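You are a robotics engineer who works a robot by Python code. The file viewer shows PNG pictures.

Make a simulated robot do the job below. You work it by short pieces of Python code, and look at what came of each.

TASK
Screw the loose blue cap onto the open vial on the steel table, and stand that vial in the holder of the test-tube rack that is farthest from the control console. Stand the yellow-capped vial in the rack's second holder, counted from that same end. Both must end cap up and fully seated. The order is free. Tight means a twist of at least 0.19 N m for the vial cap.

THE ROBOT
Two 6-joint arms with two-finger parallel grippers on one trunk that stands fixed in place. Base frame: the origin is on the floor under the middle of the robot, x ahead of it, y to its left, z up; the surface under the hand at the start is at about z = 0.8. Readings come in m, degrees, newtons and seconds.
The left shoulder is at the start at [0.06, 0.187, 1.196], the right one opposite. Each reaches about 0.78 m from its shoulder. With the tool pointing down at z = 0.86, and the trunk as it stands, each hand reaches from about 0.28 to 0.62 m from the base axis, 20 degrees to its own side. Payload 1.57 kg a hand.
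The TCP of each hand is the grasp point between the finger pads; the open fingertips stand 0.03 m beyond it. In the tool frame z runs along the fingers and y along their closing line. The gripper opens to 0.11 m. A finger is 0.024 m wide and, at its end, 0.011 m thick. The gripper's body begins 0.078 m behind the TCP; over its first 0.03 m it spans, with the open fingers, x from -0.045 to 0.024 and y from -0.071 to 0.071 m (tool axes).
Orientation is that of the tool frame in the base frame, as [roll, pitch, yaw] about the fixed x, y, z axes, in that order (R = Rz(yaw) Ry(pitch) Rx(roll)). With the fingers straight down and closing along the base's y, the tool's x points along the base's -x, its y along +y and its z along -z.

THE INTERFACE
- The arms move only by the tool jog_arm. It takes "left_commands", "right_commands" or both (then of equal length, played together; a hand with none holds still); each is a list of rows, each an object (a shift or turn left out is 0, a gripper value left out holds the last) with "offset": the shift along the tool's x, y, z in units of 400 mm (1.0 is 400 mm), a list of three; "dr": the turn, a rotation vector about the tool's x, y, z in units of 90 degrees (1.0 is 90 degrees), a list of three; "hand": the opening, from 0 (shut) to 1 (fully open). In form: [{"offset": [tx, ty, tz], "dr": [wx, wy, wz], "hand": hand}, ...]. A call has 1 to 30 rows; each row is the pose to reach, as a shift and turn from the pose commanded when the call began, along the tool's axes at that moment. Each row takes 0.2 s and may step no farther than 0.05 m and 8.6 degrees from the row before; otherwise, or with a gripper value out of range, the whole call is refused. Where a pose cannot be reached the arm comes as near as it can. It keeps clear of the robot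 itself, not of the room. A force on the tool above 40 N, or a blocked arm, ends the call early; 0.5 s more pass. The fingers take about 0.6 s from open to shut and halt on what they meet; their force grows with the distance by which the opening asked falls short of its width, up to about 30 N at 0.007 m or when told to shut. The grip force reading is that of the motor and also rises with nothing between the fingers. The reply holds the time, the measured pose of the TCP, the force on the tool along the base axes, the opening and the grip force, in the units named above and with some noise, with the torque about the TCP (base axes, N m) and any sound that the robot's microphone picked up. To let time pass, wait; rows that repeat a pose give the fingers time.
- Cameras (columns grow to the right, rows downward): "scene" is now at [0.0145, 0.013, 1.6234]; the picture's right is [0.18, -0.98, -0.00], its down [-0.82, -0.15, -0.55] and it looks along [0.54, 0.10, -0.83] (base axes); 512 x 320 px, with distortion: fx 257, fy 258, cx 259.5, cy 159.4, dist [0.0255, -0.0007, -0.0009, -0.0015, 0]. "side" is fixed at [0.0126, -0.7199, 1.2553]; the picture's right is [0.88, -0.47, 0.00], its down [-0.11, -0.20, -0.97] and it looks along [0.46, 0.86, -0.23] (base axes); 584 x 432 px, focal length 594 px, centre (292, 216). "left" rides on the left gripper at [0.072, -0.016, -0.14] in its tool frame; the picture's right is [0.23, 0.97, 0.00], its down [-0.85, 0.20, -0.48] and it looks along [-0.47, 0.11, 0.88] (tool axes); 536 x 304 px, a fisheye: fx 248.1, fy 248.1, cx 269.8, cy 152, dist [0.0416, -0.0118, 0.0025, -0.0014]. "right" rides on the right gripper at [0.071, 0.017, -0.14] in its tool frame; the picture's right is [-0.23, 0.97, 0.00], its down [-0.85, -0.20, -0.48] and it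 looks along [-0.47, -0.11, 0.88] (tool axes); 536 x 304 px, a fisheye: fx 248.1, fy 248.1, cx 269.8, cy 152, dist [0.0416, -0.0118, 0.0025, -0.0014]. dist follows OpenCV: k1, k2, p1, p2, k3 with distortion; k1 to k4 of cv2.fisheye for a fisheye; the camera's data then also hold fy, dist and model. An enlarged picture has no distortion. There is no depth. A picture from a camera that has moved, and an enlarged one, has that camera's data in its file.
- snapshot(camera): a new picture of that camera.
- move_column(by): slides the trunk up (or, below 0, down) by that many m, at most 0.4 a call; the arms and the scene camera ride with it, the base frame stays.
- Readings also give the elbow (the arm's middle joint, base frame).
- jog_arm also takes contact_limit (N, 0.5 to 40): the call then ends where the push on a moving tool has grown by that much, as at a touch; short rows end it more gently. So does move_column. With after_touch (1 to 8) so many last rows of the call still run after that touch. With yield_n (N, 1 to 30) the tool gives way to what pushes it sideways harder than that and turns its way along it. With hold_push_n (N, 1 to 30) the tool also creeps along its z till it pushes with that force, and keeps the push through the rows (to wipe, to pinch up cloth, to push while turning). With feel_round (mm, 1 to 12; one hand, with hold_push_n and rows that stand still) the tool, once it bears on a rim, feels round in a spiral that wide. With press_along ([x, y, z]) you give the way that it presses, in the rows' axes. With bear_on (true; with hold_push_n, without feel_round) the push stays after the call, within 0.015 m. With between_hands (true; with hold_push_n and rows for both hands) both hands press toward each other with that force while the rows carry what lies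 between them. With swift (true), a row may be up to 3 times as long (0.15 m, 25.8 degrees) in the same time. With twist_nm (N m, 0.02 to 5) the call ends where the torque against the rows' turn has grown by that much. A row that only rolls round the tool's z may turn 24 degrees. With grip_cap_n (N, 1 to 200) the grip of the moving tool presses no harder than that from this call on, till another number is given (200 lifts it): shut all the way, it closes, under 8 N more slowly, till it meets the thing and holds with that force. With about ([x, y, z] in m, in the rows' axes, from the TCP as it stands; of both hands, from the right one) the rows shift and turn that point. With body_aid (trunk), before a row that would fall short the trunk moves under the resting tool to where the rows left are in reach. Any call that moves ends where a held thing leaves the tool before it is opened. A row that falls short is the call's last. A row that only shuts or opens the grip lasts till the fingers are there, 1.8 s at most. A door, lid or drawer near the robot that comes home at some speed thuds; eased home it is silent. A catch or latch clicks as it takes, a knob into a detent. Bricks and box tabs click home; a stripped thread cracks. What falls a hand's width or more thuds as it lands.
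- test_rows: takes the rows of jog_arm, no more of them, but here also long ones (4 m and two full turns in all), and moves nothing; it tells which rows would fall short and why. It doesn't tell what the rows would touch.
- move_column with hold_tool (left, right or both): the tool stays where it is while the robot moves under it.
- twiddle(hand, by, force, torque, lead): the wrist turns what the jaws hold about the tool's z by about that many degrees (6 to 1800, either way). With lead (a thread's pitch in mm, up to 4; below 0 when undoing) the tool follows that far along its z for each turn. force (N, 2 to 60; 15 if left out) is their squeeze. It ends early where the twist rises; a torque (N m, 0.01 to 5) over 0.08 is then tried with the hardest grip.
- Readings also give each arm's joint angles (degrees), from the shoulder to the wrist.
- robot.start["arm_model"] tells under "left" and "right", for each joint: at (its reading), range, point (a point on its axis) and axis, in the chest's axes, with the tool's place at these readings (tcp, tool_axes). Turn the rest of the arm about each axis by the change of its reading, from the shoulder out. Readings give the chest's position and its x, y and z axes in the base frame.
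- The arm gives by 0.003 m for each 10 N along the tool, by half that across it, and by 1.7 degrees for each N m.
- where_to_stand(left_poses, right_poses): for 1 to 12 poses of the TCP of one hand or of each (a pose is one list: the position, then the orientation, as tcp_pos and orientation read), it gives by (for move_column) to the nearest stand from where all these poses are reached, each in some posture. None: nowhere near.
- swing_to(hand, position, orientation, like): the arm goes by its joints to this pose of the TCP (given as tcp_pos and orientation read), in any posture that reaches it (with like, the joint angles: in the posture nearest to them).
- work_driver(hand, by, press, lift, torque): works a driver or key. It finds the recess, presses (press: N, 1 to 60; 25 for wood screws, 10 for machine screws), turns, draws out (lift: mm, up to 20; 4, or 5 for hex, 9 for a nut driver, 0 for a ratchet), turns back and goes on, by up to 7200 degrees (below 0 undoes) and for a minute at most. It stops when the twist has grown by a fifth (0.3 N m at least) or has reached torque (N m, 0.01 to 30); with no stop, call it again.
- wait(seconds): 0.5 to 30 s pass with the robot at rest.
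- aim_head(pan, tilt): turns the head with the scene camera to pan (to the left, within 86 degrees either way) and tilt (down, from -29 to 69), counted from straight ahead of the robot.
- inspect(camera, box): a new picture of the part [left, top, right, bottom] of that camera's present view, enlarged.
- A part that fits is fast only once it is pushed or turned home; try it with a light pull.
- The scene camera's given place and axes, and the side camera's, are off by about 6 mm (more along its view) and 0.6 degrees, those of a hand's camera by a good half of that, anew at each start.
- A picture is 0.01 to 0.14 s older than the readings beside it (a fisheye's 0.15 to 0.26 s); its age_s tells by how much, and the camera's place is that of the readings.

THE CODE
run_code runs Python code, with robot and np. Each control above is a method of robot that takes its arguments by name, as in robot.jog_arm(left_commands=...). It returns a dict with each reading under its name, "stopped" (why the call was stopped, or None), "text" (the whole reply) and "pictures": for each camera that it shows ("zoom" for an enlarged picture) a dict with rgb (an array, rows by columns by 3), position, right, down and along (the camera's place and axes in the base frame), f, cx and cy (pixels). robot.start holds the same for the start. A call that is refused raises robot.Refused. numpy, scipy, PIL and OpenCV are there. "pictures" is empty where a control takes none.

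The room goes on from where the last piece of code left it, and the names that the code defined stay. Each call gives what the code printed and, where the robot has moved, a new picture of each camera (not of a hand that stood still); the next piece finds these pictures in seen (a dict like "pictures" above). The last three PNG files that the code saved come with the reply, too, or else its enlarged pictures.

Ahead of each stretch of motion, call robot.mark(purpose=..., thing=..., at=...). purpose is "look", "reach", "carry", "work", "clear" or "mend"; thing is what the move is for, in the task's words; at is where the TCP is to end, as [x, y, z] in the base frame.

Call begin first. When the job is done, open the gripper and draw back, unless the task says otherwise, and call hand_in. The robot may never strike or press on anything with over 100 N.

Request:
begin()

```text
The code runs in /workdir/runs/start0.
time: 0.0
left_tcp_pos: [0.439, 0.1364, 1.1977]
left_orientation: [179.9, -0.1, -180.0]
left_ft_force: [0.1, 0.2, -0.1]
left_wrist_torque: [0.0, 0.02, -0.01]
left_finger_gap: 0.1101
left_gripper_force: 0.1
left_joint angles: [-7.8, 19.7, 0.0, 80.6, 0.1, 79.7, 7.8]
left_elbow: [0.1886, 0.1713, 1.4531]
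right_tcp_pos: [0.4202, -0.1838, 1.2558]
right_orientation: [180.0, -0.1, 180.0]
right_ft_force: [0.7, 0.0, 0.1]
right_wrist_torque: [0.0, -0.03, 0.02]
right_finger_gap: 0.1101
right_gripper_force: 0.0
right_joint angles: [-0.5, 15.5, 0.0, 73.9, 0.0, 90.6, 0.5]
right_elbow: [0.1672, -0.1862, 1.4614]
trunk travel left (down, up): [-0.724, 0.266]
chest position: [0.0014, -0.0013, 1.1955]
chest axes: [[1.0, -0.0002, -0.0012], [0.0002, 1.0, 0.0001], [0.0012, -0.0001, 1.0]]
head pan, tilt: [10.3, 56.5]
at 0 s; pictures: scene, right, left, side
```

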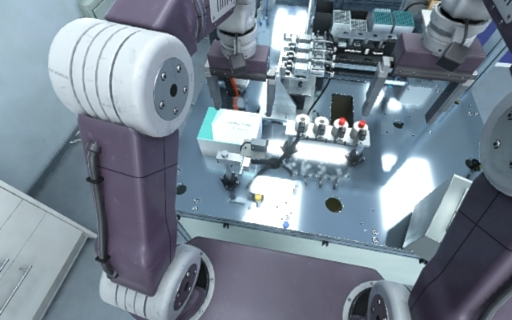

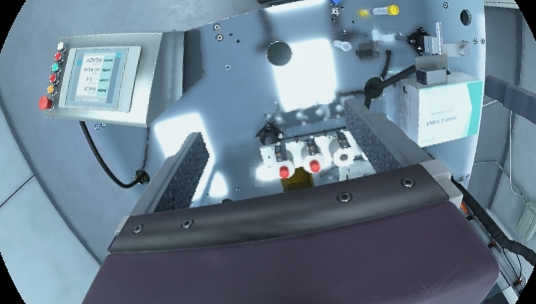

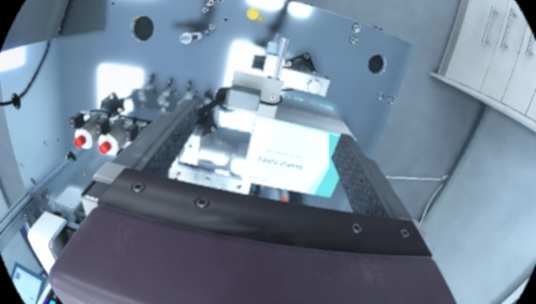

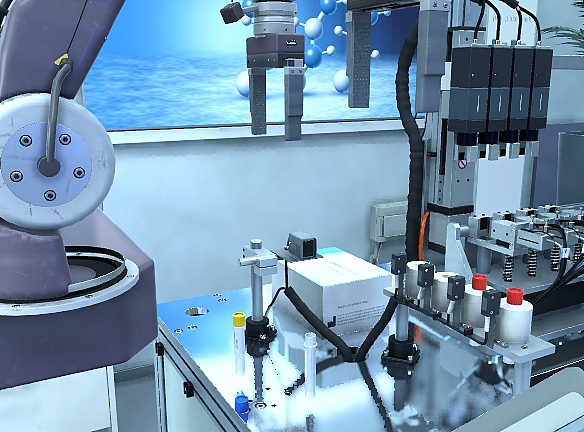

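```python
from PIL import Image
import cv2
def save(p,name,s=1):
    im=Image.fromarray(p['rgb'] if isinstance(p,dict) else p)
    if s!=1: im=im.resize((int(im.width*s),int(im.height*s)),Image.LANCZOS)
    im.save(name)
print(robot.start.keys())
for k,p in robot.start['pictures'].items():
    print(k,{a:(b if a!='rgb' else b.shape) for a,b in p.items()})
print(robot.start['arm_model'])
z1=robot.inspect(camera='side',box=[200,290,350,432])['pictures']['zoom']
z2=robot.inspect(camera='scene',box=[235,165,325,240])['pictures']['zoom']
z3=robot.inspect(camera='scene',box=[280,100,380,170])['pictures']['zoom']
for p in (z1,z2,z3): print({a:(b if a!='rgb' else b.shape) for a,b in p.items()})
```

```text
dict_keys(['stopped', 'text', 'time', 'left_tcp_pos', 'left_orientation', 'left_ft_force', 'left_wrist_torque', 'left_finger_gap', 'left_gripper_force', 'left_joint angles', 'left_elbow', 'right_tcp_pos', 'right_orientation', 'right_ft_force', 'right_wrist_torque', 'right_finger_gap', 'right_gripper_force', 'right_joint angles', 'right_elbow', 'trunk travel left (down, up)', 'chest position', 'chest axes', 'head pan, tilt', 'pictures', 'arm_model'])
scene {'position': array([0.0145, 0.013 , 1.6234]), 'right': array([ 1.78e-01, -9.84e-01, -3.00e-04]), 'down': array([-0.8211, -0.1483, -0.5511]), 'along': array([ 0.5423,  0.0984, -0.8344]), 'f': 257.0, 'cx': 259.5, 'cy': 159.4, 'fy': 258.0, 'dist': array([ 0.0255, -0.0007, -0.0009, -0.0015,  0.    ]), 'model': 'radial', 'age_s': 0.021, 'rgb': (320, 512, 3)}
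right {'position': array([ 0.3514, -0.1688,  1.3961]), 'right': array([2.294e-01, 9.733e-01, 5.000e-04]), 'down': array([ 0.855 , -0.2018,  0.4777]), 'along': array([ 0.465 , -0.1092, -0.8785]), 'f': 248.1, 'cx': 269.8, 'cy': 152.0, 'fy': 248.1, 'dist': array([ 0.0416, -0.0118,  0.0025, -0.0014]), 'model': 'fisheye', 'age_s': 0.179, 'rgb': (304, 536, 3)}
left {'position': array([0.367 , 0.1185, 1.3382]), 'right': array([-2.278e-01,  9.737e-01,  3.000e-04]), 'down': array([0.8551, 0.1998, 0.4784]), 'along': array([ 0.4658,  0.1093, -0.8781]), 'f': 248.1, 'cx': 269.8, 'cy': 152.0, 'fy': 248.1, 'dist': array([ 0.0416, -0.0118,  0.0025, -0.0014]), 'model': 'fisheye', 'age_s': 0.177, 'rgb': (304, 536, 3)}
side {'position': array([ 0.0126, -0.7199,  1.2553]), 'right': array([ 0.8812, -0.4728,  0.    ]), 'down': array([-0.1072, -0.1997, -0.974 ]), 'along': array([ 0.4605,  0.8582, -0.2266]), 'f': 593.5, 'cx': 292.0, 'cy': 216.0, 'age_s': 0.032, 'rgb': (432, 584, 3)}
{'left': {'at': [-7.82, 19.73, 0.0, 80.58, 0.05, 79.68, 7.8], 'range': [[-129.0, 129.0], [-18.0, 155.0], [0.0, 0.0], [2.0, 147.0], [-164.0, 164.0], [-55.0, 115.0], [-172.0, 172.0]], 'point': [[0.0587, 0.1875, -0.0996], [0.0586, 0.1875, 0.0004], [0.0872, 0.1836, 0.0811], [0.185, 0.1701, 0.2582], [0.2693, 0.1586, 0.2767], [0.4359, 0.1357, 0.2463], [0.436, 0.1356, 0.1763]], 'axis': [[-0.0012, 0.0001, 1.0], [0.1361, 0.9907, 0.0], [0.0, 0.0, 0.0], [0.1361, 0.9907, 0.0], [-0.9749, 0.134, 0.1778], [0.136, 0.9907, -0.0009], [-0.0012, 0.0011, 1.0]], 'slides': [False, False, False, False, False, False, False], 'tcp': [0.4362, 0.1354, 0.0033], 'tool_axes': [[-1.0, 0.0002, -0.0012], [0.0002, 1.0, -0.0011], [0.0012, -0.0011, -1.0]]}, 'right': {'at': [-0.46, 15.49, 0.0, 73.9, 0.0, 90.61, 0.47], 'range': [[-129.0, 129.0], [-18.0,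 155.0], [0.0, 0.0], [2.0, 147.0], [-164.0, 164.0], [-55.0, 115.0], [-172.0, 172.0]], 'point': [[0.0587, -0.1872, -0.0996], [0.0586, -0.1872, 0.0004], [0.0814, -0.187, 0.083], [0.1668, -0.1863, 0.267], [0.2468, -0.1857, 0.3013], [0.4177, -0.1843, 0.3033], [0.4177, -0.1843, 0.2333]], 'axis': [[0.0012, -0.0001, -1.0], [-0.0081, 1.0, -0.0001], [0.0, 0.0, 0.0], [-0.0081, 1.0, -0.0001], [0.9999, 0.0081, 0.0118], [-0.0081, 1.0, -0.0002], [0.0012, -0.0002, -1.0]], 'slides': [False, False, False, False, False, False, False], 'tcp': [0.4179, -0.1843, 0.0603], 'tool_axes': [[-1.0, 0.0002, -0.0012], [0.0002, 1.0, -0.0002], [0.0012, -0.0002, -1.0]]}}
{'position': array([ 0.0126, -0.7199,  1.2553]), 'right': array([ 0.8812, -0.4728,  0.    ]), 'down': array([-0.1072, -0.1997, -0.974 ]), 'along': array([ 0.4605,  0.8582, -0.2266]), 'f': 1805.4, 'cx': 343.7, 'cy': -225.1, 'age_s': 0.032, 'rgb': (432, 584, 3)}
{'position': array([0.0145, 0.013 , 1.6234]), 'right': array([ 1.78e-01, -9.84e-01, -3.00e-04]), 'down': array([-0.8211, -0.1483, -0.5511]), 'along': array([ 0.5423,  0.0984, -0.8344]), 'f': 1102.6, 'cx': 168.1, 'cy': -24.2, 'age_s': 0.021, 'rgb': (320, 512, 3)}
{'position': array([0.0145, 0.013 , 1.6234]), 'right': array([ 1.78e-01, -9.84e-01, -3.00e-04]), 'down': array([-0.8211, -0.1483, -0.5511]), 'along': array([ 0.5423,  0.0984, -0.8344]), 'f': 1181.4, 'cx': -67.2, 'cy': 271.3, 'age_s': 0.021, 'rgb': (320, 512, 3)}
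at 0 s; pictures: 002_zoom.png, 003_zoom.png, 004_zoom.png
```

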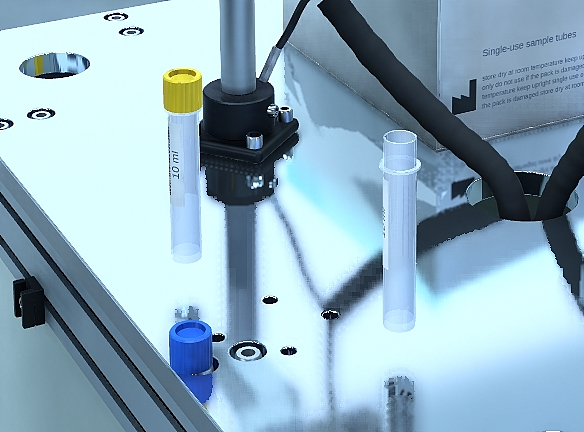

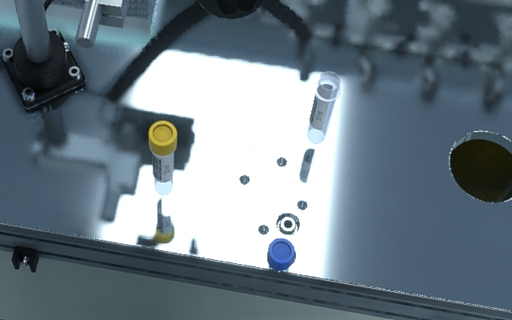

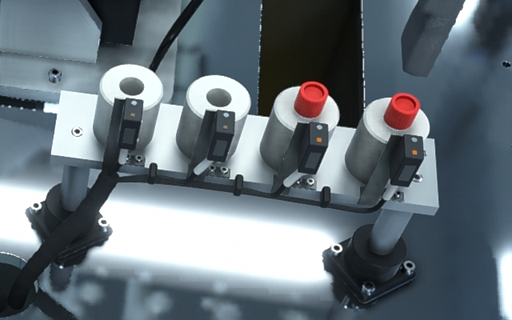

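```python
def ray(p,u,v):
    fx=p['f']; fy=p.get('fy',fx)
    K=np.array([[fx,0,p['cx']],[0,fy,p['cy']],[0,0,1.]])
    pt=np.array([[[u,v]]],float)
    m=p.get('model')
    if m=='fisheye': x,y=cv2.fisheye.undistortPoints(pt,K,np.array(p['dist'],float))[0,0]
    elif m=='radial': x,y=cv2.undistortPoints(pt,K,np.array(p['dist'],float))[0,0]
    else: x,y=(u-p['cx'])/fx,(v-p['cy'])/fy
    d=x*np.array(p['right'])+y*np.array(p['down'])+np.array(p['along'])
    return np.array(p['position'],float),d/np.linalg.norm(d)
def proj(p,P):
    d=np.array(P,float)-p['position']
    c=np.array([d@p['right'],d@p['down'],d@p['along']])
    fx=p['f']; fy=p.get('fy',fx)
    K=np.array([[fx,0,p['cx']],[0,fy,p['cy']],[0,0,1.]])
    m=p.get('model')
    if m=='fisheye': return cv2.fisheye.projectPoints(c.reshape(1,1,3),np.zeros(3),np.zeros(3),K,np.array(p['dist'],float))[0][0,0]
    if m=='radial': return cv2.projectPoints(c.reshape(1,1,3),np.zeros(3),np.zeros(3),K,np.array(p['dist'],float))[0][0,0]
    return np.array([fx*c[0]/c[2]+p['cx'],fy*c[1]/c[2]+p['cy']])
def tri(*obs):
    A=np.zeros((3,3));b=np.zeros(3);rs=[]
    for p,u,v in obs:
        o,d=ray(p,u,v);M=np.eye(3)-np.outer(d,d);A+=M;b+=M@o;rs.append((o,M))
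    X=np.linalg.solve(A,b)
    return X.round(4),[round(float(np.linalg.norm(M@(X-o))),4) for o,M in rs]
def atz(p,u,v,z):
    o,d=ray(p,u,v);return (o+d*(z-o[2])/d[2]).round(4)
def zoom(cam,box): return robot.inspect(camera=cam,box=[int(round(b)) for b in box])['pictures']['zoom']
print('yellow top',tri((z1,182,75),(z2,163,133)))
print('open top',tri((z1,400,137),(z2,329,80)))
print('open bot',tri((z1,400,324),(z2,316,135)))
print('yellow bot',tri((z1,186,256),(z2,164,187)))
print('blue top',tri((z1,190,329),(z2,281.5,250)))
z4=zoom('side',[380,235,560,370])
z5=zoom('right',[315,0,415,60])
z6=zoom('left',[165,0,275,62])
```

```text
yellow top (array([0.3493, 0.0783, 0.8984]), [0.002, 0.002])
open top (array([ 0.4134, -0.0347,  0.8965]), [0.003, 0.003])
open bot (array([ 0.4142, -0.0357,  0.7994]), [0.0036, 0.0036])
yellow bot (array([0.3497, 0.0781, 0.7975]), [0.0024, 0.0024])
blue top (array([ 0.309 , -0.0197,  0.8161]), [0.0016, 0.0016])
at 0 s; pictures: 005_zoom.png, 006_zoom.png, 007_zoom.png
```

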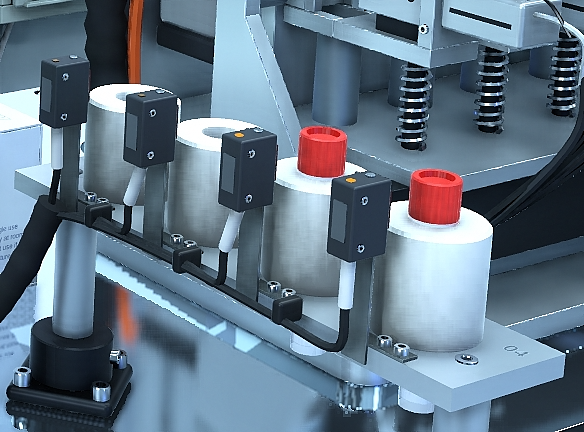

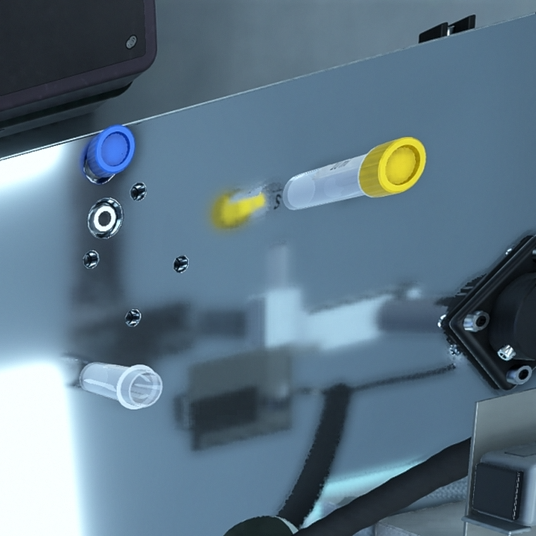

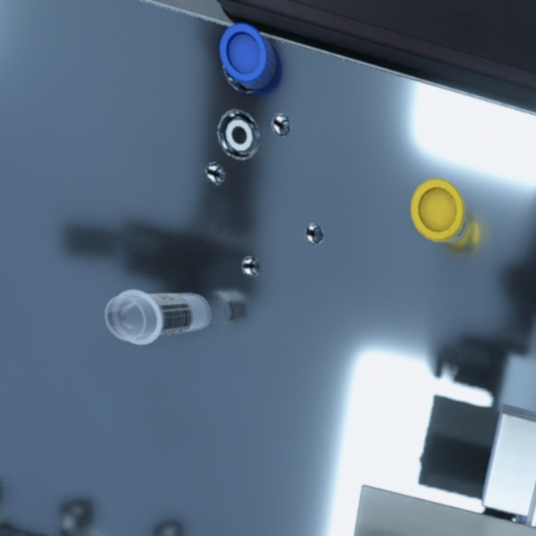

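```python
print('yellow top',tri((z1,182,75),(z2,163,133),(z5,403,164),(z6,437,209)))
print('yellow top hands',tri((z5,403,164),(z6,437,209)))
print('open top',tri((z1,400,137),(z2,329,80),(z5,146,388),(z6,126,317)))
print('open top hands',tri((z5,146,388),(z6,126,317)))
print('blue top',tri((z1,190,329),(z2,281.5,250),(z5,115,149),(z6,243,52)))
print('blue top hands',tri((z5,115,149),(z6,243,52)))
print('bolt',tri((z1,248,351),(z2,287.5,223.5),(z5,105,217.5),(z6,239,134)),tri((z5,105,217.5),(z6,239,134)))
print('screw',tri((z1,270,300),(z2,244.5,179.5),(z5,181,264),(z6,314,234)),tri((z5,181,264),(z6,314,234)))
print('h1',tri((z3,131,86),(z4,131,96)))
print('h2',tri((z3,218,97),(z4,219,131)))
print('r3',tri((z3,313,91),(z4,323,134)))
print('r4',tri((z3,405,103),(z4,436,178)))
z7=zoom('side',[290,325,335,405])
z8=zoom('side',[222,385,262,425])
z9=zoom('right',[255,120,375,200])
```

```text
yellow top (array([0.3521, 0.0844, 0.8969]), [0.0029, 0.0063, 0.006, 0.0022])
yellow top hands (array([0.3531, 0.0865, 0.9043]), [0.0022, 0.0022])
open top (array([ 0.416 , -0.0285,  0.8943]), [0.0029, 0.0073, 0.006, 0.0031])
open top hands (array([ 0.4158, -0.0245,  0.8998]), [0.0025, 0.0025])
blue top (array([ 0.3125, -0.0124,  0.8121]), [0.0022, 0.0078, 0.0068, 0.0028])
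blue top hands (array([ 0.3143, -0.0084,  0.8195]), [0.0026, 0.0026])
bolt (array([ 0.3407, -0.0153,  0.7946]), [0.0021, 0.0076, 0.0067, 0.0028]) (array([ 0.3418, -0.0113,  0.8024]), [0.0025, 0.0025])
screw (array([0.3712, 0.0228, 0.7946]), [0.0026, 0.0073, 0.0067, 0.0026]) (array([0.3721, 0.0261, 0.803 ]), [0.0026, 0.0026])
h1 (array([ 0.6212, -0.0232,  0.9689]), [0.0051, 0.0051])
h2 (array([ 0.6207, -0.0865,  0.9699]), [0.0052, 0.0052])
r3 (array([ 0.6213, -0.1498,  0.9878]), [0.0055, 0.0055])
r4 (array([ 0.6201, -0.2133,  0.9886]), [0.0059, 0.0059])
at 0 s; pictures: 008_zoom.png, 009_zoom.png, 010_zoom.png
```

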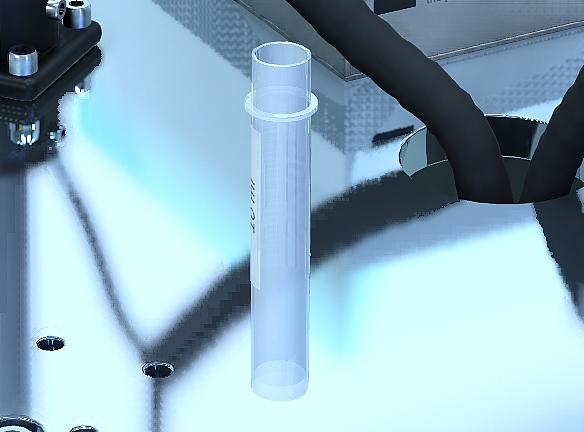

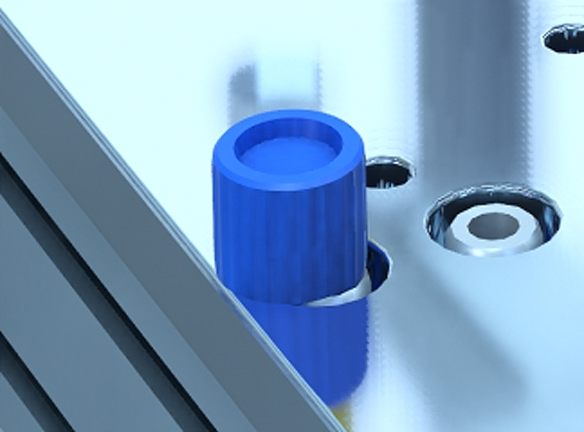

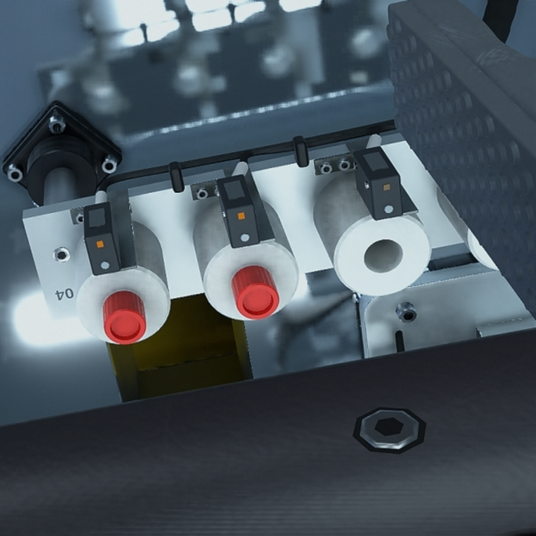

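```python
z10=zoom('side',[225,30,465,150])
z11=zoom('scene',[170,20,430,250])
z12=zoom('scene',[330,100,512,280])
```

```text
at 0 s; pictures: 011_zoom.png, 012_zoom.png, 013_zoom.png
```

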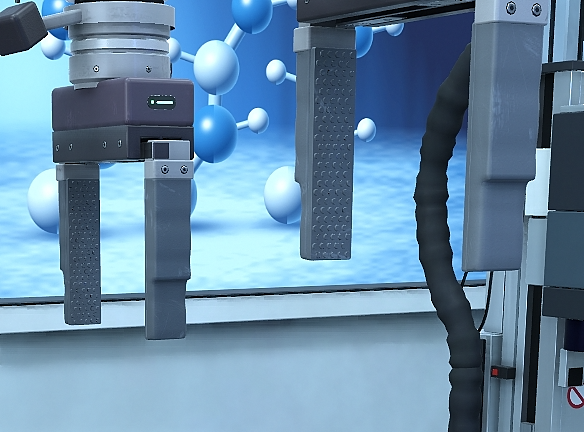

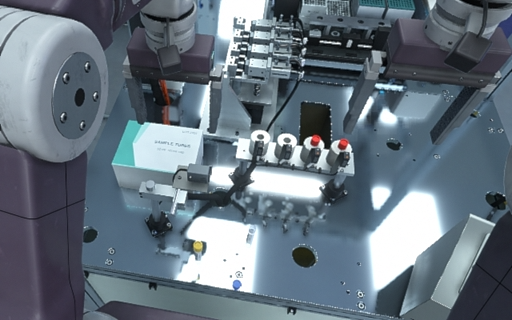

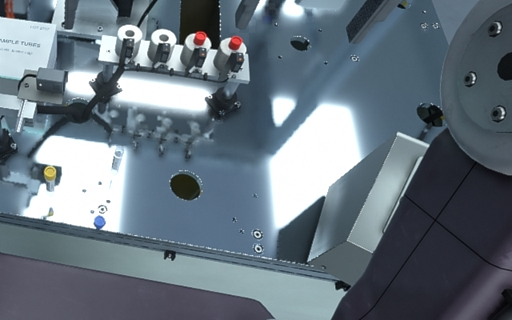

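```python
from scipy.spatial.transform import Rotation as Rot
S=robot.start
def pose(r,h): return np.array(r[h+'_tcp_pos'],float),Rot.from_euler('xyz',r[h+'_orientation'],degrees=True).as_matrix()
def tips(r,h):
    p,R=pose(r,h);g=r[h+'_finger_gap']/2
    return {(sx,sy,o):p+R@np.array([sx*.012,sy*(g+o*.011),.03]) for sx in(1,-1) for sy in(1,-1) for o in (0,1)}
def overlay(p,pts,name,s=2):
    im=cv2.resize(np.ascontiguousarray(p['rgb']),None,fx=s,fy=s,interpolation=cv2.INTER_CUBIC)
    for P in pts:
        u,v=proj(p,P)
        if abs(u)<5000 and abs(v)<5000: cv2.drawMarker(im,(int(round(u*s)),int(round(v*s))),(255,0,0),cv2.MARKER_CROSS,7,1)
    Image.fromarray(im).save(name)
T=list(tips(S,'left').values())+list(tips(S,'right').values())
z13=zoom('scene',[200,65,290,121])
z14=zoom('scene',[350,70,460,139])
overlay(z10,T,'a.png');overlay(z13,T,'b.png');overlay(z14,T,'c.png')
```

```text
at 0 s; pictures: a.png, b.png, c.png
```

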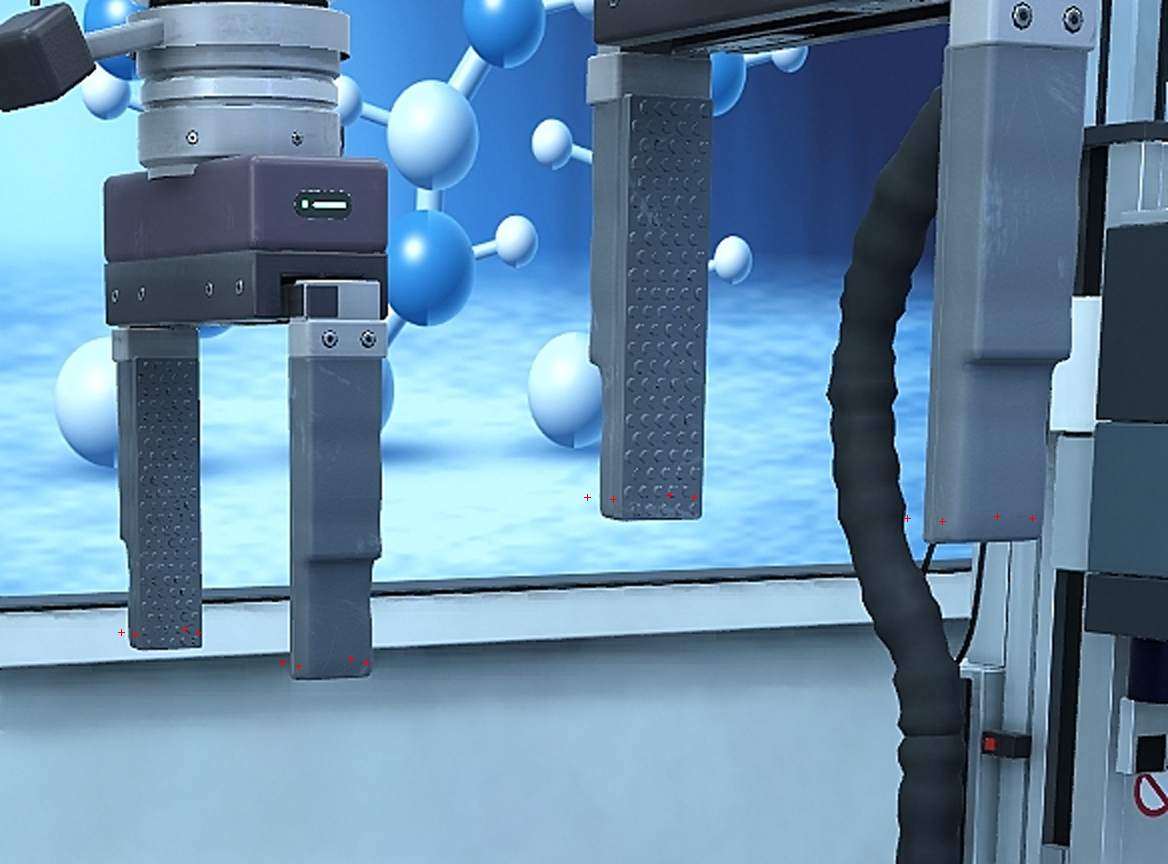

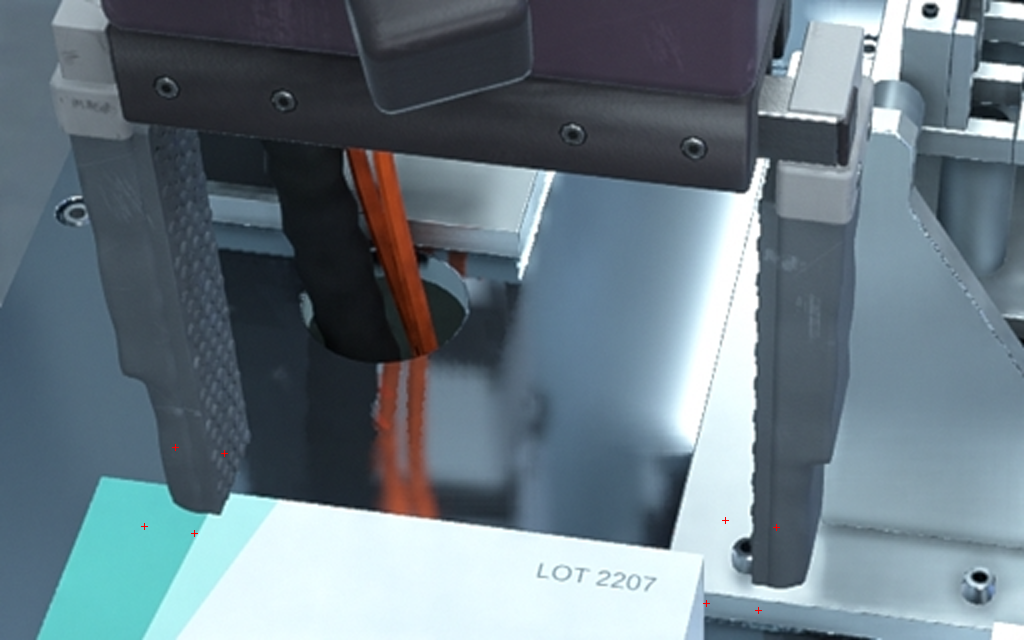

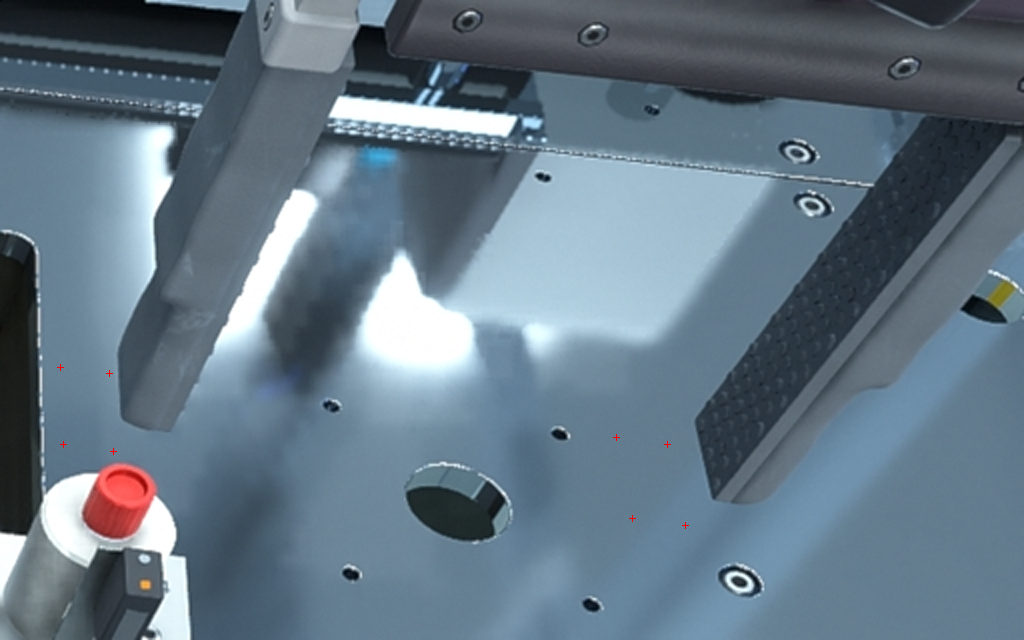

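```python
z15=zoom('right',[150,105,240,195])
z16=zoom('right',[320,75,410,165])
z17=zoom('left',[165,70,255,160])
z18=zoom('left',[305,110,395,200])
def ov(p,pts,s=1):
    im=cv2.resize(np.ascontiguousarray(p['rgb']),None,fx=s,fy=s,interpolation=cv2.INTER_CUBIC)
    for P in pts:
        u,v=proj(p,P)
        if abs(u)<5000 and abs(v)<5000: cv2.drawMarker(im,(int(round(u*s)),int(round(v*s))),(255,0,0),cv2.MARKER_CROSS,7,1)
    return im
TR=list(tips(S,'right').values());TL=list(tips(S,'left').values())
save(np.hstack([ov(z15,TR),ov(z16,TR)]),'a.png')
save(np.hstack([ov(z17,TL),ov(z18,TL)]),'b.png')
save(np.vstack([ov(S['pictures']['right'],TR,2),ov(S['pictures']['left'],TL,2)]),'c.png')
for p in (z15,z16): print({a:(b if a!='rgb' else b.shape) for a,b in p.items()})
```

```text
{'position': array([ 0.3514, -0.1688,  1.3961]), 'right': array([2.294e-01, 9.733e-01, 5.000e-04]), 'down': array([ 0.855 , -0.2018,  0.4777]), 'along': array([ 0.465 , -0.1092, -0.8785]), 'f': 1324.7, 'cx': 695.3, 'cy': 279.6, 'age_s': 0.179, 'rgb': (536, 536, 3)}
{'position': array([ 0.3514, -0.1688,  1.3961]), 'right': array([2.294e-01, 9.733e-01, 5.000e-04]), 'down': array([ 0.855 , -0.2018,  0.4777]), 'along': array([ 0.465 , -0.1092, -0.8785]), 'f': 1215.3, 'cx': -249.2, 'cy': 448.2, 'age_s': 0.179, 'rgb': (536, 536, 3)}
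at 0 s; pictures: a.png, b.png, c.png
```

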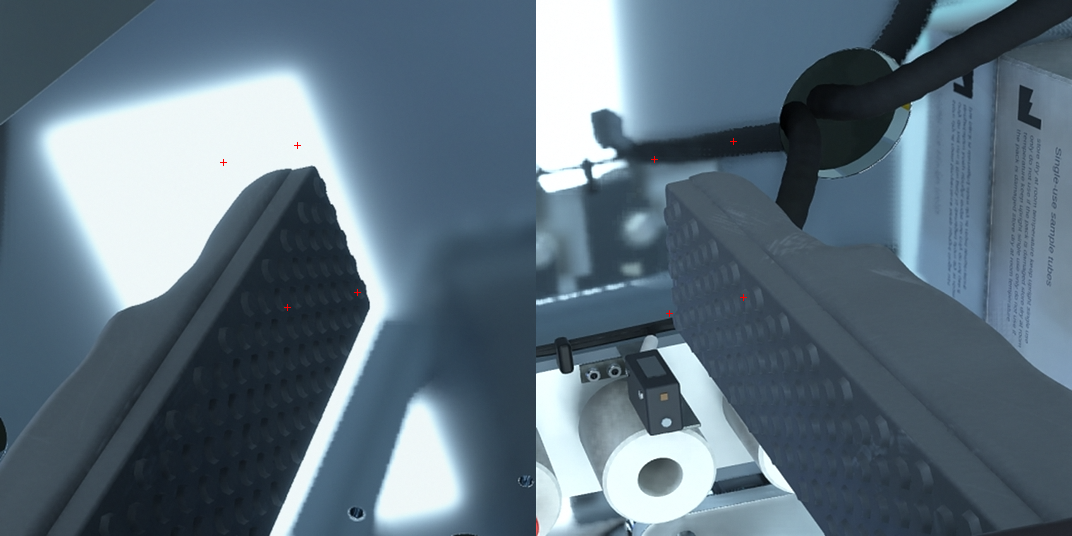

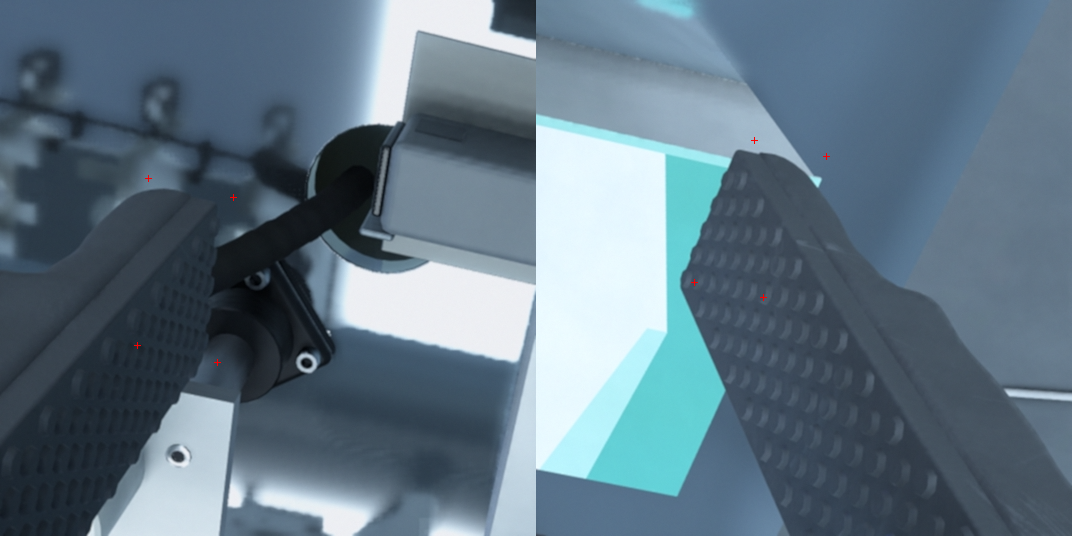

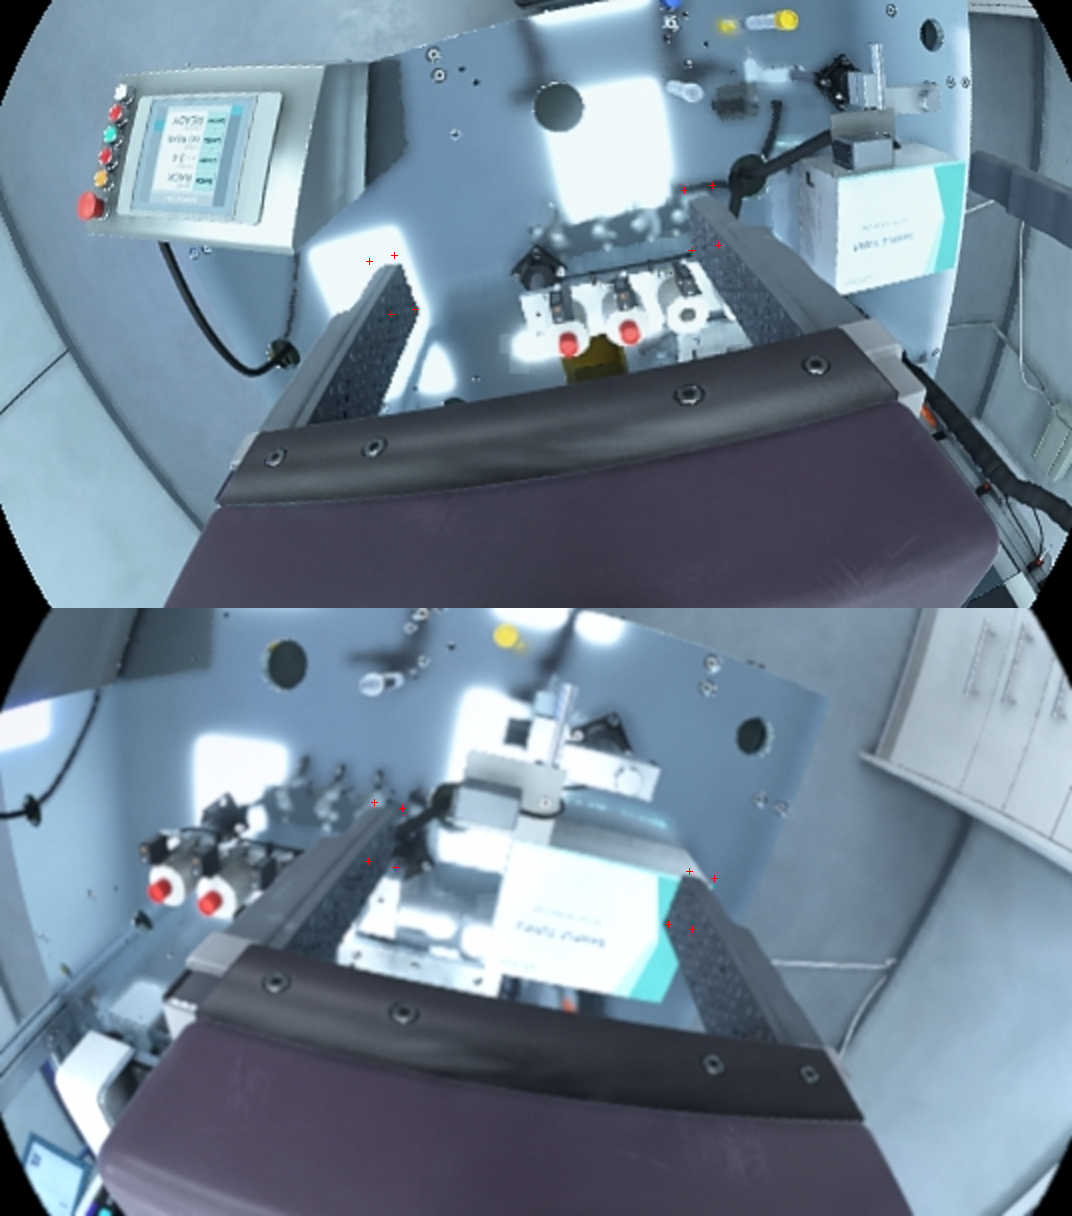

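```python
from scipy.optimize import least_squares
CAMS=['scene','side','left','right']
OBS=[]  # (cam, pic, name, u, v, sigma_px, reading)
def add(cam,p,d,s=1,sig=1.0,r=None):
    for n,(u,v) in d.items(): OBS.append((cam,p,n,u/s,v/s,sig/s,r or S))
PR=S['pictures']['right'];PL=S['pictures']['left']
add('side',z1,dict(yt=(182,75),ot=(400,137),bt=(190,329),T_b=(248,351),T_s=(270,300),T_s2=(330.5,314.5),T_s3=(289,351),T_hL=(55,66),T_l2=(41,114),T_l3=(131,31.5),T_l4=(117,17)))
add('scene',z2,dict(yt=(163,133),ot=(329,80),bt=(281.5,250),T_b=(287.5,223.5),T_s=(244.5,179.5),T_s2=(281.5,162),T_s3=(302,205)))
add('right',z5,dict(yt=(403,164),ot=(146,388),bt=(115,149),T_b=(105,217.5),T_s=(181,264),T_s2=(133,318),T_s3=(91,259)))
add('left',z6,dict(yt=(437,209),ot=(126,317),bt=(243,52),T_b=(239,134),T_s=(314,234),T_s2=(250,266),T_s3=(215,173.5)))
add('scene',z3,dict(h1=(131,86),h2=(218,97),r3=(313,91),r4=(405,103)))
add('side',z4,dict(h2=(219,131),r3=(323,134),r4=(436,178)),sig=1.5)
add('side',z4,dict(h1=(131,96)),sig=3)
add('right',z9,dict(h2=(383.5,255.5),r3=(257,301),r4=(125,324)))
add('left',PL,dict(r4=(159,891-608),r3=(209,905-608),T_hM=(286,665-608),T_hL=(754,736-608),T_l1=(712,663-608),T_l2=(708,688-608),T_l3=(760,800-608),T_l4=(781,807-608)),s=2,sig=1.5)
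add('right',PR,dict(T_hM=(558,106),T_hL=(932,35),T_l2=(891,10),T_l3=(950,82),T_l4=(965,82),T_r1=(433,55),T_r2=(439,75)),s=2,sig=1.5)
add('scene',z12,dict(T_hM=(186,186),T_r1=(258,248),T_r2=(257,234)))
# tool features: (hand,kind,sx,sy)
add('right',PR,{('right','s2',1,-1):(275,457.5),('right','s1',1,-1):(374,447),('right','s1',1,1):(688.5,394),('right','s2',1,1):(815.5,364.5)},s=2)
add('left',PL,{('left','s2',1,-1):(275.5,374),('left','s1',1,-1):(403,404.5),('left','s1',1,1):(713.5,456.5),('left','s2',1,1):(809.5,466)},s=2)
add('scene',z13,{('left','s2',1,1):(167,87),('left','s1',1,1):(284,101),('left','s1',1,-1):(572,134),('left','s2',1,-1):(693.5,148)},s=2,sig=2)
add('scene',z14,{('right','s2',1,1):(467.5,20.5),('right','s1',1,1):(593.5,34),('right','s1',1,-1):(904,67)},s=2,sig=2)
add('scene',z13,{('left','p',1,1):(221,513),('left','p',-1,1):(250,438),('left','p',1,-1):(753,583)},s=2,sig=3)
add('scene',z14,{('right','p',1,1):(171,432),('right','p',1,-1):(714,499),('right','p',-1,-1):(696,422)},s=2,sig=3)
add('side',z10,{('left','p',1,1):(141,648),('left','p',-1,1):(202,646),('right','p',1,1):(622,520),('right','p',-1,1):(702,518),('left','p',1,-1):(292,675),('right','p',1,-1):(926,540)},s=2,sig=3)
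add('right',z15,{('right','p',1,-1):(314,166),('right','p',-1,-1):(370,308)},sig=3)
add('right',z16,{('right','p',1,1):(131,183)},sig=3)
add('left',z17,{('left','p',1,-1):(216,204)},sig=3)
add('left',z18,{('left','p',1,1):(200,150),('left','p',-1,1):(145,288)},sig=3)
def camR(p):
    M=np.array([p['right'],p['down'],p['along']],float).T
    U,_,Vt=np.linalg.svd(M);return U@Vt
CAL={c:np.zeros(6) for c in CAMS};W={}
def fix(cam,p):
    q=dict(p);M=camR(p);c=CAL[cam]
    q['position']=np.array(p['position'])+M@c[:3];M2=M@Rot.from_rotvec(c[3:]).as_matrix()
    q['right'],q['down'],q['along']=M2.T
    return q
def bundle(verbose=True):
    global G
    names=sorted({o[2] for o in OBS if isinstance(o[2],str)})
    names=[n for n in names if sum(o[2]==n for o in OBS)>1]
    X0=[tri(*[(fix(o[0],o[1]),o[3],o[4]) for o in OBS if o[2]==n])[0] for n in names]
    g0=np.array([.0115,0,.03,.024,.025,.045,-.085,.8])
    pre=[]
    for cam,p,n,u,v,sg,r in OBS:
        if isinstance(n,str) and n not in names: continue
        M=camR(p);o,d=ray(p,u,v);dc=M.T@d
        pre.append((CAMS.index(cam),o,M,dc,n,sg/p['f'],None if isinstance(n,str) else (pose(r,n[0]),r[n[0]+'_finger_gap'])))
    def res(x):
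        c=x[:24].reshape(4,6);g=x[24:32];X=x[32:].reshape(-1,3);out=[]
        Rs=[Rot.from_rotvec(k[3:]).as_matrix() for k in c]
        for ci,o,M,dc,n,sg,pp in pre:
            if isinstance(n,str): P=X[names.index(n)]
            else:
                (tp,tR),gap=pp
                L={'p':[n[2]*g[0],n[3]*(gap/2+g[1]),g[2]],'s1':[g[3],n[3]*g[4],g[6]],'s2':[g[3],n[3]*g[5],g[6]]}[n[1]]
                P=tp+tR@L
            q=Rs[ci].T@(M.T@(P-o)-c[ci,:3]);D=np.linalg.norm(q)
            out.append((q/D-dc)/np.hypot(sg,.0002/D))
        pr=[c[i]/np.array([s]*3+[a]*3) for i,(s,a) in enumerate([(.006,.01),(.006,.01),(.003,.006),(.003,.006)])]
        pr.append((g-g0)/np.array([.001,.001,.0007,.003,.01,.01,.01,.02]))
        pr.append([(X[i,2]-g[7])/.0008 for i,n in enumerate(names) if n.startswith('T_')])
        for a,b in (('h1','h2'),('r3','r4')): pr.append([(X[names.index(a),2]-X[names.index(b),2])/.0002])
        H=[X[names.index(a),:2] for a in ('h1','h2','r3','r4')]
        pr.append((H[0]-2*H[1]+H[2])/.0005);pr.append((H[1]-2*H[2]+H[3])/.0005)
        return np.concatenate(out+[np.ravel(k) for k in pr])
    x0=np.concatenate([np.ravel([CAL[c] for c in CAMS]),g0,np.ravel(X0)])
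    s=least_squares(res,x0,loss='soft_l1',x_scale=.001)
    for i,c in enumerate(CAMS): CAL[c]=s.x[6*i:6*i+6]
    G=s.x[24:32]
    sd=np.sqrt(np.diag(np.linalg.inv(s.jac.T@s.jac)))
    for i,n in enumerate(names): W[n]=s.x[32+3*i:35+3*i]
    r=res(s.x)
    if verbose:
        for c in CAMS: print(c,(CAL[c][:3]*1e3).round(1),np.degrees(CAL[c][3:]).round(2))
        print('G',G.round(4),'rms',np.sqrt(np.mean(r**2)).round(2))
        for i,n in enumerate(names):
            if not n.startswith('T_'): print(n,W[n].round(4),(sd[32+3*i:35+3*i]*1e3).round(1))
        for i,k in enumerate(pre):
            e=np.linalg.norm(r[3*i:3*i+3])
            if e>2.5: print('outlier',CAMS[k[0]],k[4],e.round(1))
bundle()
```

```text
scene [-5.9  0.1 12. ] [-0.17 -0.23  0.13]
side [-2.6 -3.9  1.4] [ 0.07 -0.01  0.1 ]
left [ 2.  -0.6 -3.1] [ 0.    0.02 -0.17]
right [-1.9 -1.8 -4.5] [ 0.19 -0.   -0.35]
G [ 0.0117  0.001   0.0302  0.0239  0.0252  0.0459 -0.0874  0.798 ] rms 0.39
bt [ 0.309  -0.0091  0.8159] [1.3 0.6 1.6]
h1 [ 0.6198 -0.0144  0.9684] [1.4 0.9 1.5]
h2 [ 0.62   -0.0774  0.9684] [1.2 0.7 1.5]
ot [ 0.4122 -0.0249  0.8969] [1.1 0.6 1.3]
r3 [ 0.6202 -0.1403  0.9859] [1.2 0.7 1.4]
r4 [ 0.6201 -0.2032  0.9858] [1.3 0.7 1.4]
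yt [0.3482 0.0872 0.9003] [1.  0.6 1.4]
outlier left r4 2.6
at 0 s; pictures: none, as the robot has not moved
```

```python
def onaxis(cam,p,u,v,xy):
    o,d=ray(fix(cam,p),u,v);t=((np.array(xy[:2])-o[:2])@d[:2])/(d[:2]@d[:2]);P=o+t*d
    n=np.array([d[1],-d[0]])/np.hypot(*d[:2])
    return round(float(P[2]),4),round(float((P[:2]-xy[:2])@n),4)
print('vial top',onaxis('side',z7,281.5,54,W['ot']),'edges',onaxis('side',z7,252,54,W['ot']),onaxis('side',z7,311,54,W['ot']))
print('flange',onaxis('side',z7,245,102,W['ot']),onaxis('side',z7,318,104,W['ot']))
print('bottom',onaxis('side',z7,251,386,W['ot']),onaxis('side',z7,308,387,W['ot']))
print('cap',onaxis('side',z8,212,150,W['bt']),onaxis('side',z8,366,150,W['bt']),onaxis('side',z8,289,146,W['bt']),onaxis('side',z8,216,270,W['bt']))
print('hole',atz(fix('right',z9),364,256,.9684),atz(fix('right',z9),403,255,.9684))
print('holder',atz(fix('right',z9),335,256,.9684),atz(fix('right',z9),432,255,.9684))
print('sensor led',tri((fix('side',z4),350,180),(fix('right',z9),100,244),(fix('scene',z3),412,153)))
print('sensor dot',tri((fix('side',z4),370,176),(fix('right',z9),105,265),(fix('scene',z3),412,142)))
SS=fix('side',S['pictures']['side']);SC=fix('scene',S['pictures']['scene']);SL=fix('left',PL);SR=fix('right',PR)
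print('post top',tri((SS,256,241),(SL,629/2,(779-608)/2),(SR,928/2,97/2)))
print('rod end',tri((SS,243,262),(SL,567/2,(685-608)/2),(SR,877/2,45/2)))
print('reader',tri((SS,303,236),(SL,487/2,(803-608)/2),(SR,868/2,152/2)))
print('box corner',tri((SS,322,286),(SR,838/2,176/2)))
AM=S['arm_model']
def fk(h,q,r=None,full=False):
    r=r or last;m=AM[h];R=np.eye(3);t=np.zeros(3);pts=[]
    for i in range(7):
        a=np.array(m['axis'][i]);p=np.array(m['point'][i]);pts.append(R@p+t)
        if not a.any(): continue
        Ri=Rot.from_rotvec(a/np.linalg.norm(a)*np.radians(q[i]-m['at'][i])).as_matrix()
        t=R@(p-Ri@p)+t;R=R@Ri
    C=np.array(r['chest axes']).T;c=np.array(r['chest position'])
    P=c+C@(R@m['tcp']+t);RR=C@R@np.array(m['tool_axes']).T
    return (P,RR,[c+C@p for p in pts]) if full else (P,RR)
def ik(h,P,R,q0=None,r=None):
    r=r or last;m=AM[h];idx=[0,1,3,4,5,6]
    q0=np.array(r[h+'_joint angles'] if q0 is None else q0,float)
    rg=np.array(m['range'])[idx]
    def f(x):
        q=q0.copy();q[idx]=x;p,RR=fk(h,q,r)
        return np.r_[(p-P)*1000,np.degrees(Rot.from_matrix(RR.T@R).as_rotvec())*3]
    s=least_squares(f,np.clip(q0[idx],rg[:,0]+.01,rg[:,1]-.01),bounds=(rg[:,0],rg[:,1]))
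    q=q0.copy();q[idx]=s.x;return q.round(1),round(float(np.linalg.norm(s.fun)),1)
last=S
RD=np.diag([-1.,1,-1])
def ori(yaw,tilt): return Rot.from_euler('z',yaw,degrees=True).as_matrix()@Rot.from_euler('y',-tilt,degrees=True).as_matrix()@RD
for h in ('right','left'):
  for n in ('h1','h2'):
    for yaw in ((0,15) if h=='right' else (0,-20)):
        for t in (15,20,25,30): print(h,n,yaw,t,ik(h,W[n]+[0,0,.012]-.022*ori(yaw,t)[:,2],ori(yaw,t)),ik(h,W[n]+[0,0,.13]-.022*ori(yaw,t)[:,2],ori(yaw,t)))
```

```text
vial top (0.8968, 0.0003) edges (0.8967, -0.0077) (0.8969, 0.0082)
flange (0.8828, -0.0095) (0.8825, 0.0102)
bottom (0.7983, -0.0076) (0.7983, 0.0081)
cap (0.8155, -0.01) (0.8144, 0.0102) (0.8155, 0.0001) (0.798, -0.0099)
hole [ 0.6184 -0.0865  0.9684] [ 0.622  -0.0684  0.9684]
holder [ 0.6153 -0.0999  0.9684] [ 0.625  -0.055   0.9684]
sensor led (array([ 0.5697, -0.2043,  0.9939]), [0.0004, 0.0008, 0.001])
sensor dot (array([ 0.5803, -0.2046,  0.9937]), [0.0005, 0.0009, 0.0013])
post top (array([0.4305, 0.2023, 0.9796]), [0.0017, 0.0016, 0.0026])
rod end (array([0.3775, 0.1433, 0.9676]), [0.0036, 0.0013, 0.003])
reader (array([0.469 , 0.1043, 1.0061]), [0.0031, 0.0031, 0.0011])
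box corner (array([0.5245, 0.1316, 0.9032]), [0.0013, 0.0013])
right h1 0 15 (array([-19.5,  64.8,   0. ,  44.3,  -5.9,  56.9,  22.1]), 0.0) (array([-19.5,  66.4,   0. ,  14.2,  -5. ,  84.7,  19.3]), 2.1)
right h1 0 20 (array([-20.4,  58.9,   0. ,  58.4,  -9.8,  44.3,  26.3]), 0.0) (array([-20.4,  52.5,   0. ,  44.1,  -7.6,  64.7,  22.5]), 0.0)
right h1 0 25 (array([-21.3,  54.9,   0. ,  68.8, -16. ,  33.8,  32.8]), 0.0) (array([-21.3,  46.1,   0. ,  58.6, -11.1,  52.4,  26.3]), 0.0)
right h1 0 30 (array([-22.2,  52.3,   0. ,  77.3, -26.8,  24.7,  44.1]), 0.0) (array([-22.2,  41.7,   0. ,  69.4, -16.4,  42. ,  31.7]), 0.0)
right h1 15 15 (array([-17.6,  63.5,   0. ,  46.9,  -0.8,  54.5,   3. ]), 0.0) (array([-17.6,  66.3,   0. ,  14.2,  -0.7,  84.4,   2.5]), 0.2)
right h1 15 20 (array([-17.7,  57.6,   0. ,  61. ,  -1.4,  41.4,   3.6]), 0.0) (array([-17.7,  50.7,   0. ,  47.7,  -1. ,  61.7,   3. ]), 0.0)
right h1 15 25 (array([-17.8,  53.6,   0. ,  71.6,  -2.4,  29.8,   4.6]), 0.0) (array([-17.8,  44.4,   0. ,  61.8,  -1.6,  48.9,   3.6]), 0.0)
right h1 15 30 (array([-17.9,  50.9,   0. ,  80.3,  -4.5,  18.9,   6.8]), 0.0) (array([-17.9,  39.9,   0. ,  72.6,  -2.4,  37.5,   4.5]), 0.0)
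right h2 0 15 (array([-12.8,  59.2,   0. ,  56.1,  -4.3,  50.1,  15.1]), 0.0) (array([-12.7,  54.1,   0. ,  39.4,  -3.4,  71.9,  13.4]), 0.0)
right h2 0 20 (array([-13.3,  54.4,   0. ,  67.7,  -7.2,  38.6,  18.2]), 0.0) (array([-13.3,  46.4,   0. ,  56. ,  -5.3,  58.2,  15.3]), 0.0)
right h2 0 25 (array([-13.9,  51.1,   0. ,  77. , -12.5,  28.1,  23.7]), 0.0) (array([-13.9,  41.2,   0. ,  67.8,  -8. ,  46.9,  18.2]), 0.0)
right h2 0 30 (array([-14.6,  48.7,   0. ,  84.9, -23.2,  18.6,  34.8]), 0.0) (array([-14.6,  37.3,   0. ,  77.5, -12.2,  36.7,  22.5]), 0.0)
right h2 15 15 (array([-10.7,  58.8,   0. ,  56.9,   1.5,  49.4,  -5.1]), 0.0) (array([-10.7,  53.5,   0. ,  40.5,   1.2,  71. ,  -4.5]), 0.0)
right h2 15 20 (array([-10.5,  54. ,   0. ,  68.5,   2.5,  37.5,  -6.2]), 0.0) (array([-10.5,  45.8,   0. ,  57.1,   1.8,  57.2,  -5.2]), 0.0)
right h2 15 25 (array([-10.3,  50.6,   0. ,  77.9,   4.4,  26.6,  -8.2]), 0.0) (array([-10.3,  40.6,   0. ,  68.9,   2.8,  45.6,  -6.2]), 0.0)
right h2 15 30 (array([-10.1,  48.2,   0. ,  85.9,   8.9,  16.1, -12.8]), 0.0) (array([-10.1,  36.7,   0. ,  78.6,   4.3,  34.9,  -7.8]), 0.0)
left h1 0 15 (array([-22.2,  69.1,   0. ,  35.3,  -6.4,  61.8,  24.5]), 0.0) (array([-22.2,  66.7,   0. ,  14.2,  -5.7,  83.2,  22. ]), 7.2)
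left h1 0 20 (array([-23.1,  61.6,   0. ,  52.6, -10.5,  47.8,  29. ]), 0.0) (array([-23.1,  57. ,   0. ,  35.1,  -8.3,  69.6,  24.8]), 0.0)
left h1 0 25 (array([-24.1,  57.3,   0. ,  63.9, -16.7,  36.9,  35.6]), 0.0) (array([-24.1,  49.1,   0. ,  52.8, -12.1,  55.7,  29. ]), 0.0)
left h1 0 30 (array([-25.1,  54.3,   0. ,  72.8, -27.1,  27.9,  46.4]), 0.0) (array([-25.1,  44.2,   0. ,  64.5, -17.5,  45. ,  34.7]), 0.0)
left h1 -20 15 (array([-19.7,  66.8,   0. ,  40. ,   0.1,  58.1,  -0.4]), 0.0) (array([-19.7,  66.5,   0. ,  14.2,   0.1,  82.9,  -0.3]), 4.7)
left h1 -20 20 (array([-19.7,  59.8,   0. ,  56.4,   0.2,  43.8,  -0.4]), 0.0) (array([-19.7,  53.9,   0. ,  41.2,   0.1,  64.8,  -0.4]), 0.0)
left h1 -20 25 (array([-19.6,  55.4,   0. ,  67.9,   0.3,  31.7,  -0.5]), 0.0) (array([-19.6,  46.7,   0. ,  57.5,   0.2,  50.9,  -0.4]), 0.0)
left h1 -20 30 (array([-19.6,  52.4,   0. ,  77. ,   0.5,  20.6,  -0.8]), 0.0) (array([-19.6,  41.8,   0. ,  69.1,   0.3,  39.1,  -0.5]), 0.0)
left h2 0 15 (array([-28.2,  79.4,   0. ,  14.2,  -7.4,  70.4,  29.5]), 10.5) (array([-28.2,  67.5,   0. ,  14.2,  -7.2,  79. ,  28. ]), 22.3)
left h2 0 20 (array([-29.3,  75.3,   0. ,  23.7, -10.8,  63.8,  32.6]), 0.0) (array([-29.3,  67.7,   0. ,  14.2,  -9.8,  77.8,  29.4]), 10.4)
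left h2 0 25 (array([-30.5,  65.7,   0. ,  46.2, -16.9,  47.5,  39.7]), 0.0) (array([-30.5,  63.1,   0. ,  24.5, -13.1,  70.9,  32.4]), 0.0)
left h2 0 30 (array([-31.6,  61.3,   0. ,  58. , -25.6,  37.4,  49. ]), 0.0) (array([-31.6,  53.3,   0. ,  47. , -18.7,  55. ,  39.1]), 0.0)
left h2 -20 15 (array([-25.8,  79.3,   0. ,  14.2,  -1.6,  69.9,   6.2]), 6.4) (array([-25.8,  67.3,   0. ,  14.2,  -1.5,  78.5,   5.8]), 18.4)
left h2 -20 20 (array([-26.1,  68.6,   0. ,  37.8,  -2.6,  53.6,   7.3]), 0.0) (array([-26.1,  67.4,   0. ,  14.2,  -2.1,  77.1,   6.2]), 5.1)
left h2 -20 25 (array([-26.3,  61.7,   0. ,  54.6,  -4.3,  38.9,   9.1]), 0.0) (array([-26.3,  55.4,   0. ,  40.4,  -3.1,  59.4,   7.3]), 0.0)
left h2 -20 30 (array([-26.6,  57.6,   0. ,  65.9,  -7.3,  26.9,  12.3]), 0.0) (array([-26.6,  48.4,   0. ,  56.6,  -4.7,  45.3,   9. ]), 0.0)
at 0 s; pictures: none, as the robot has not moved
```

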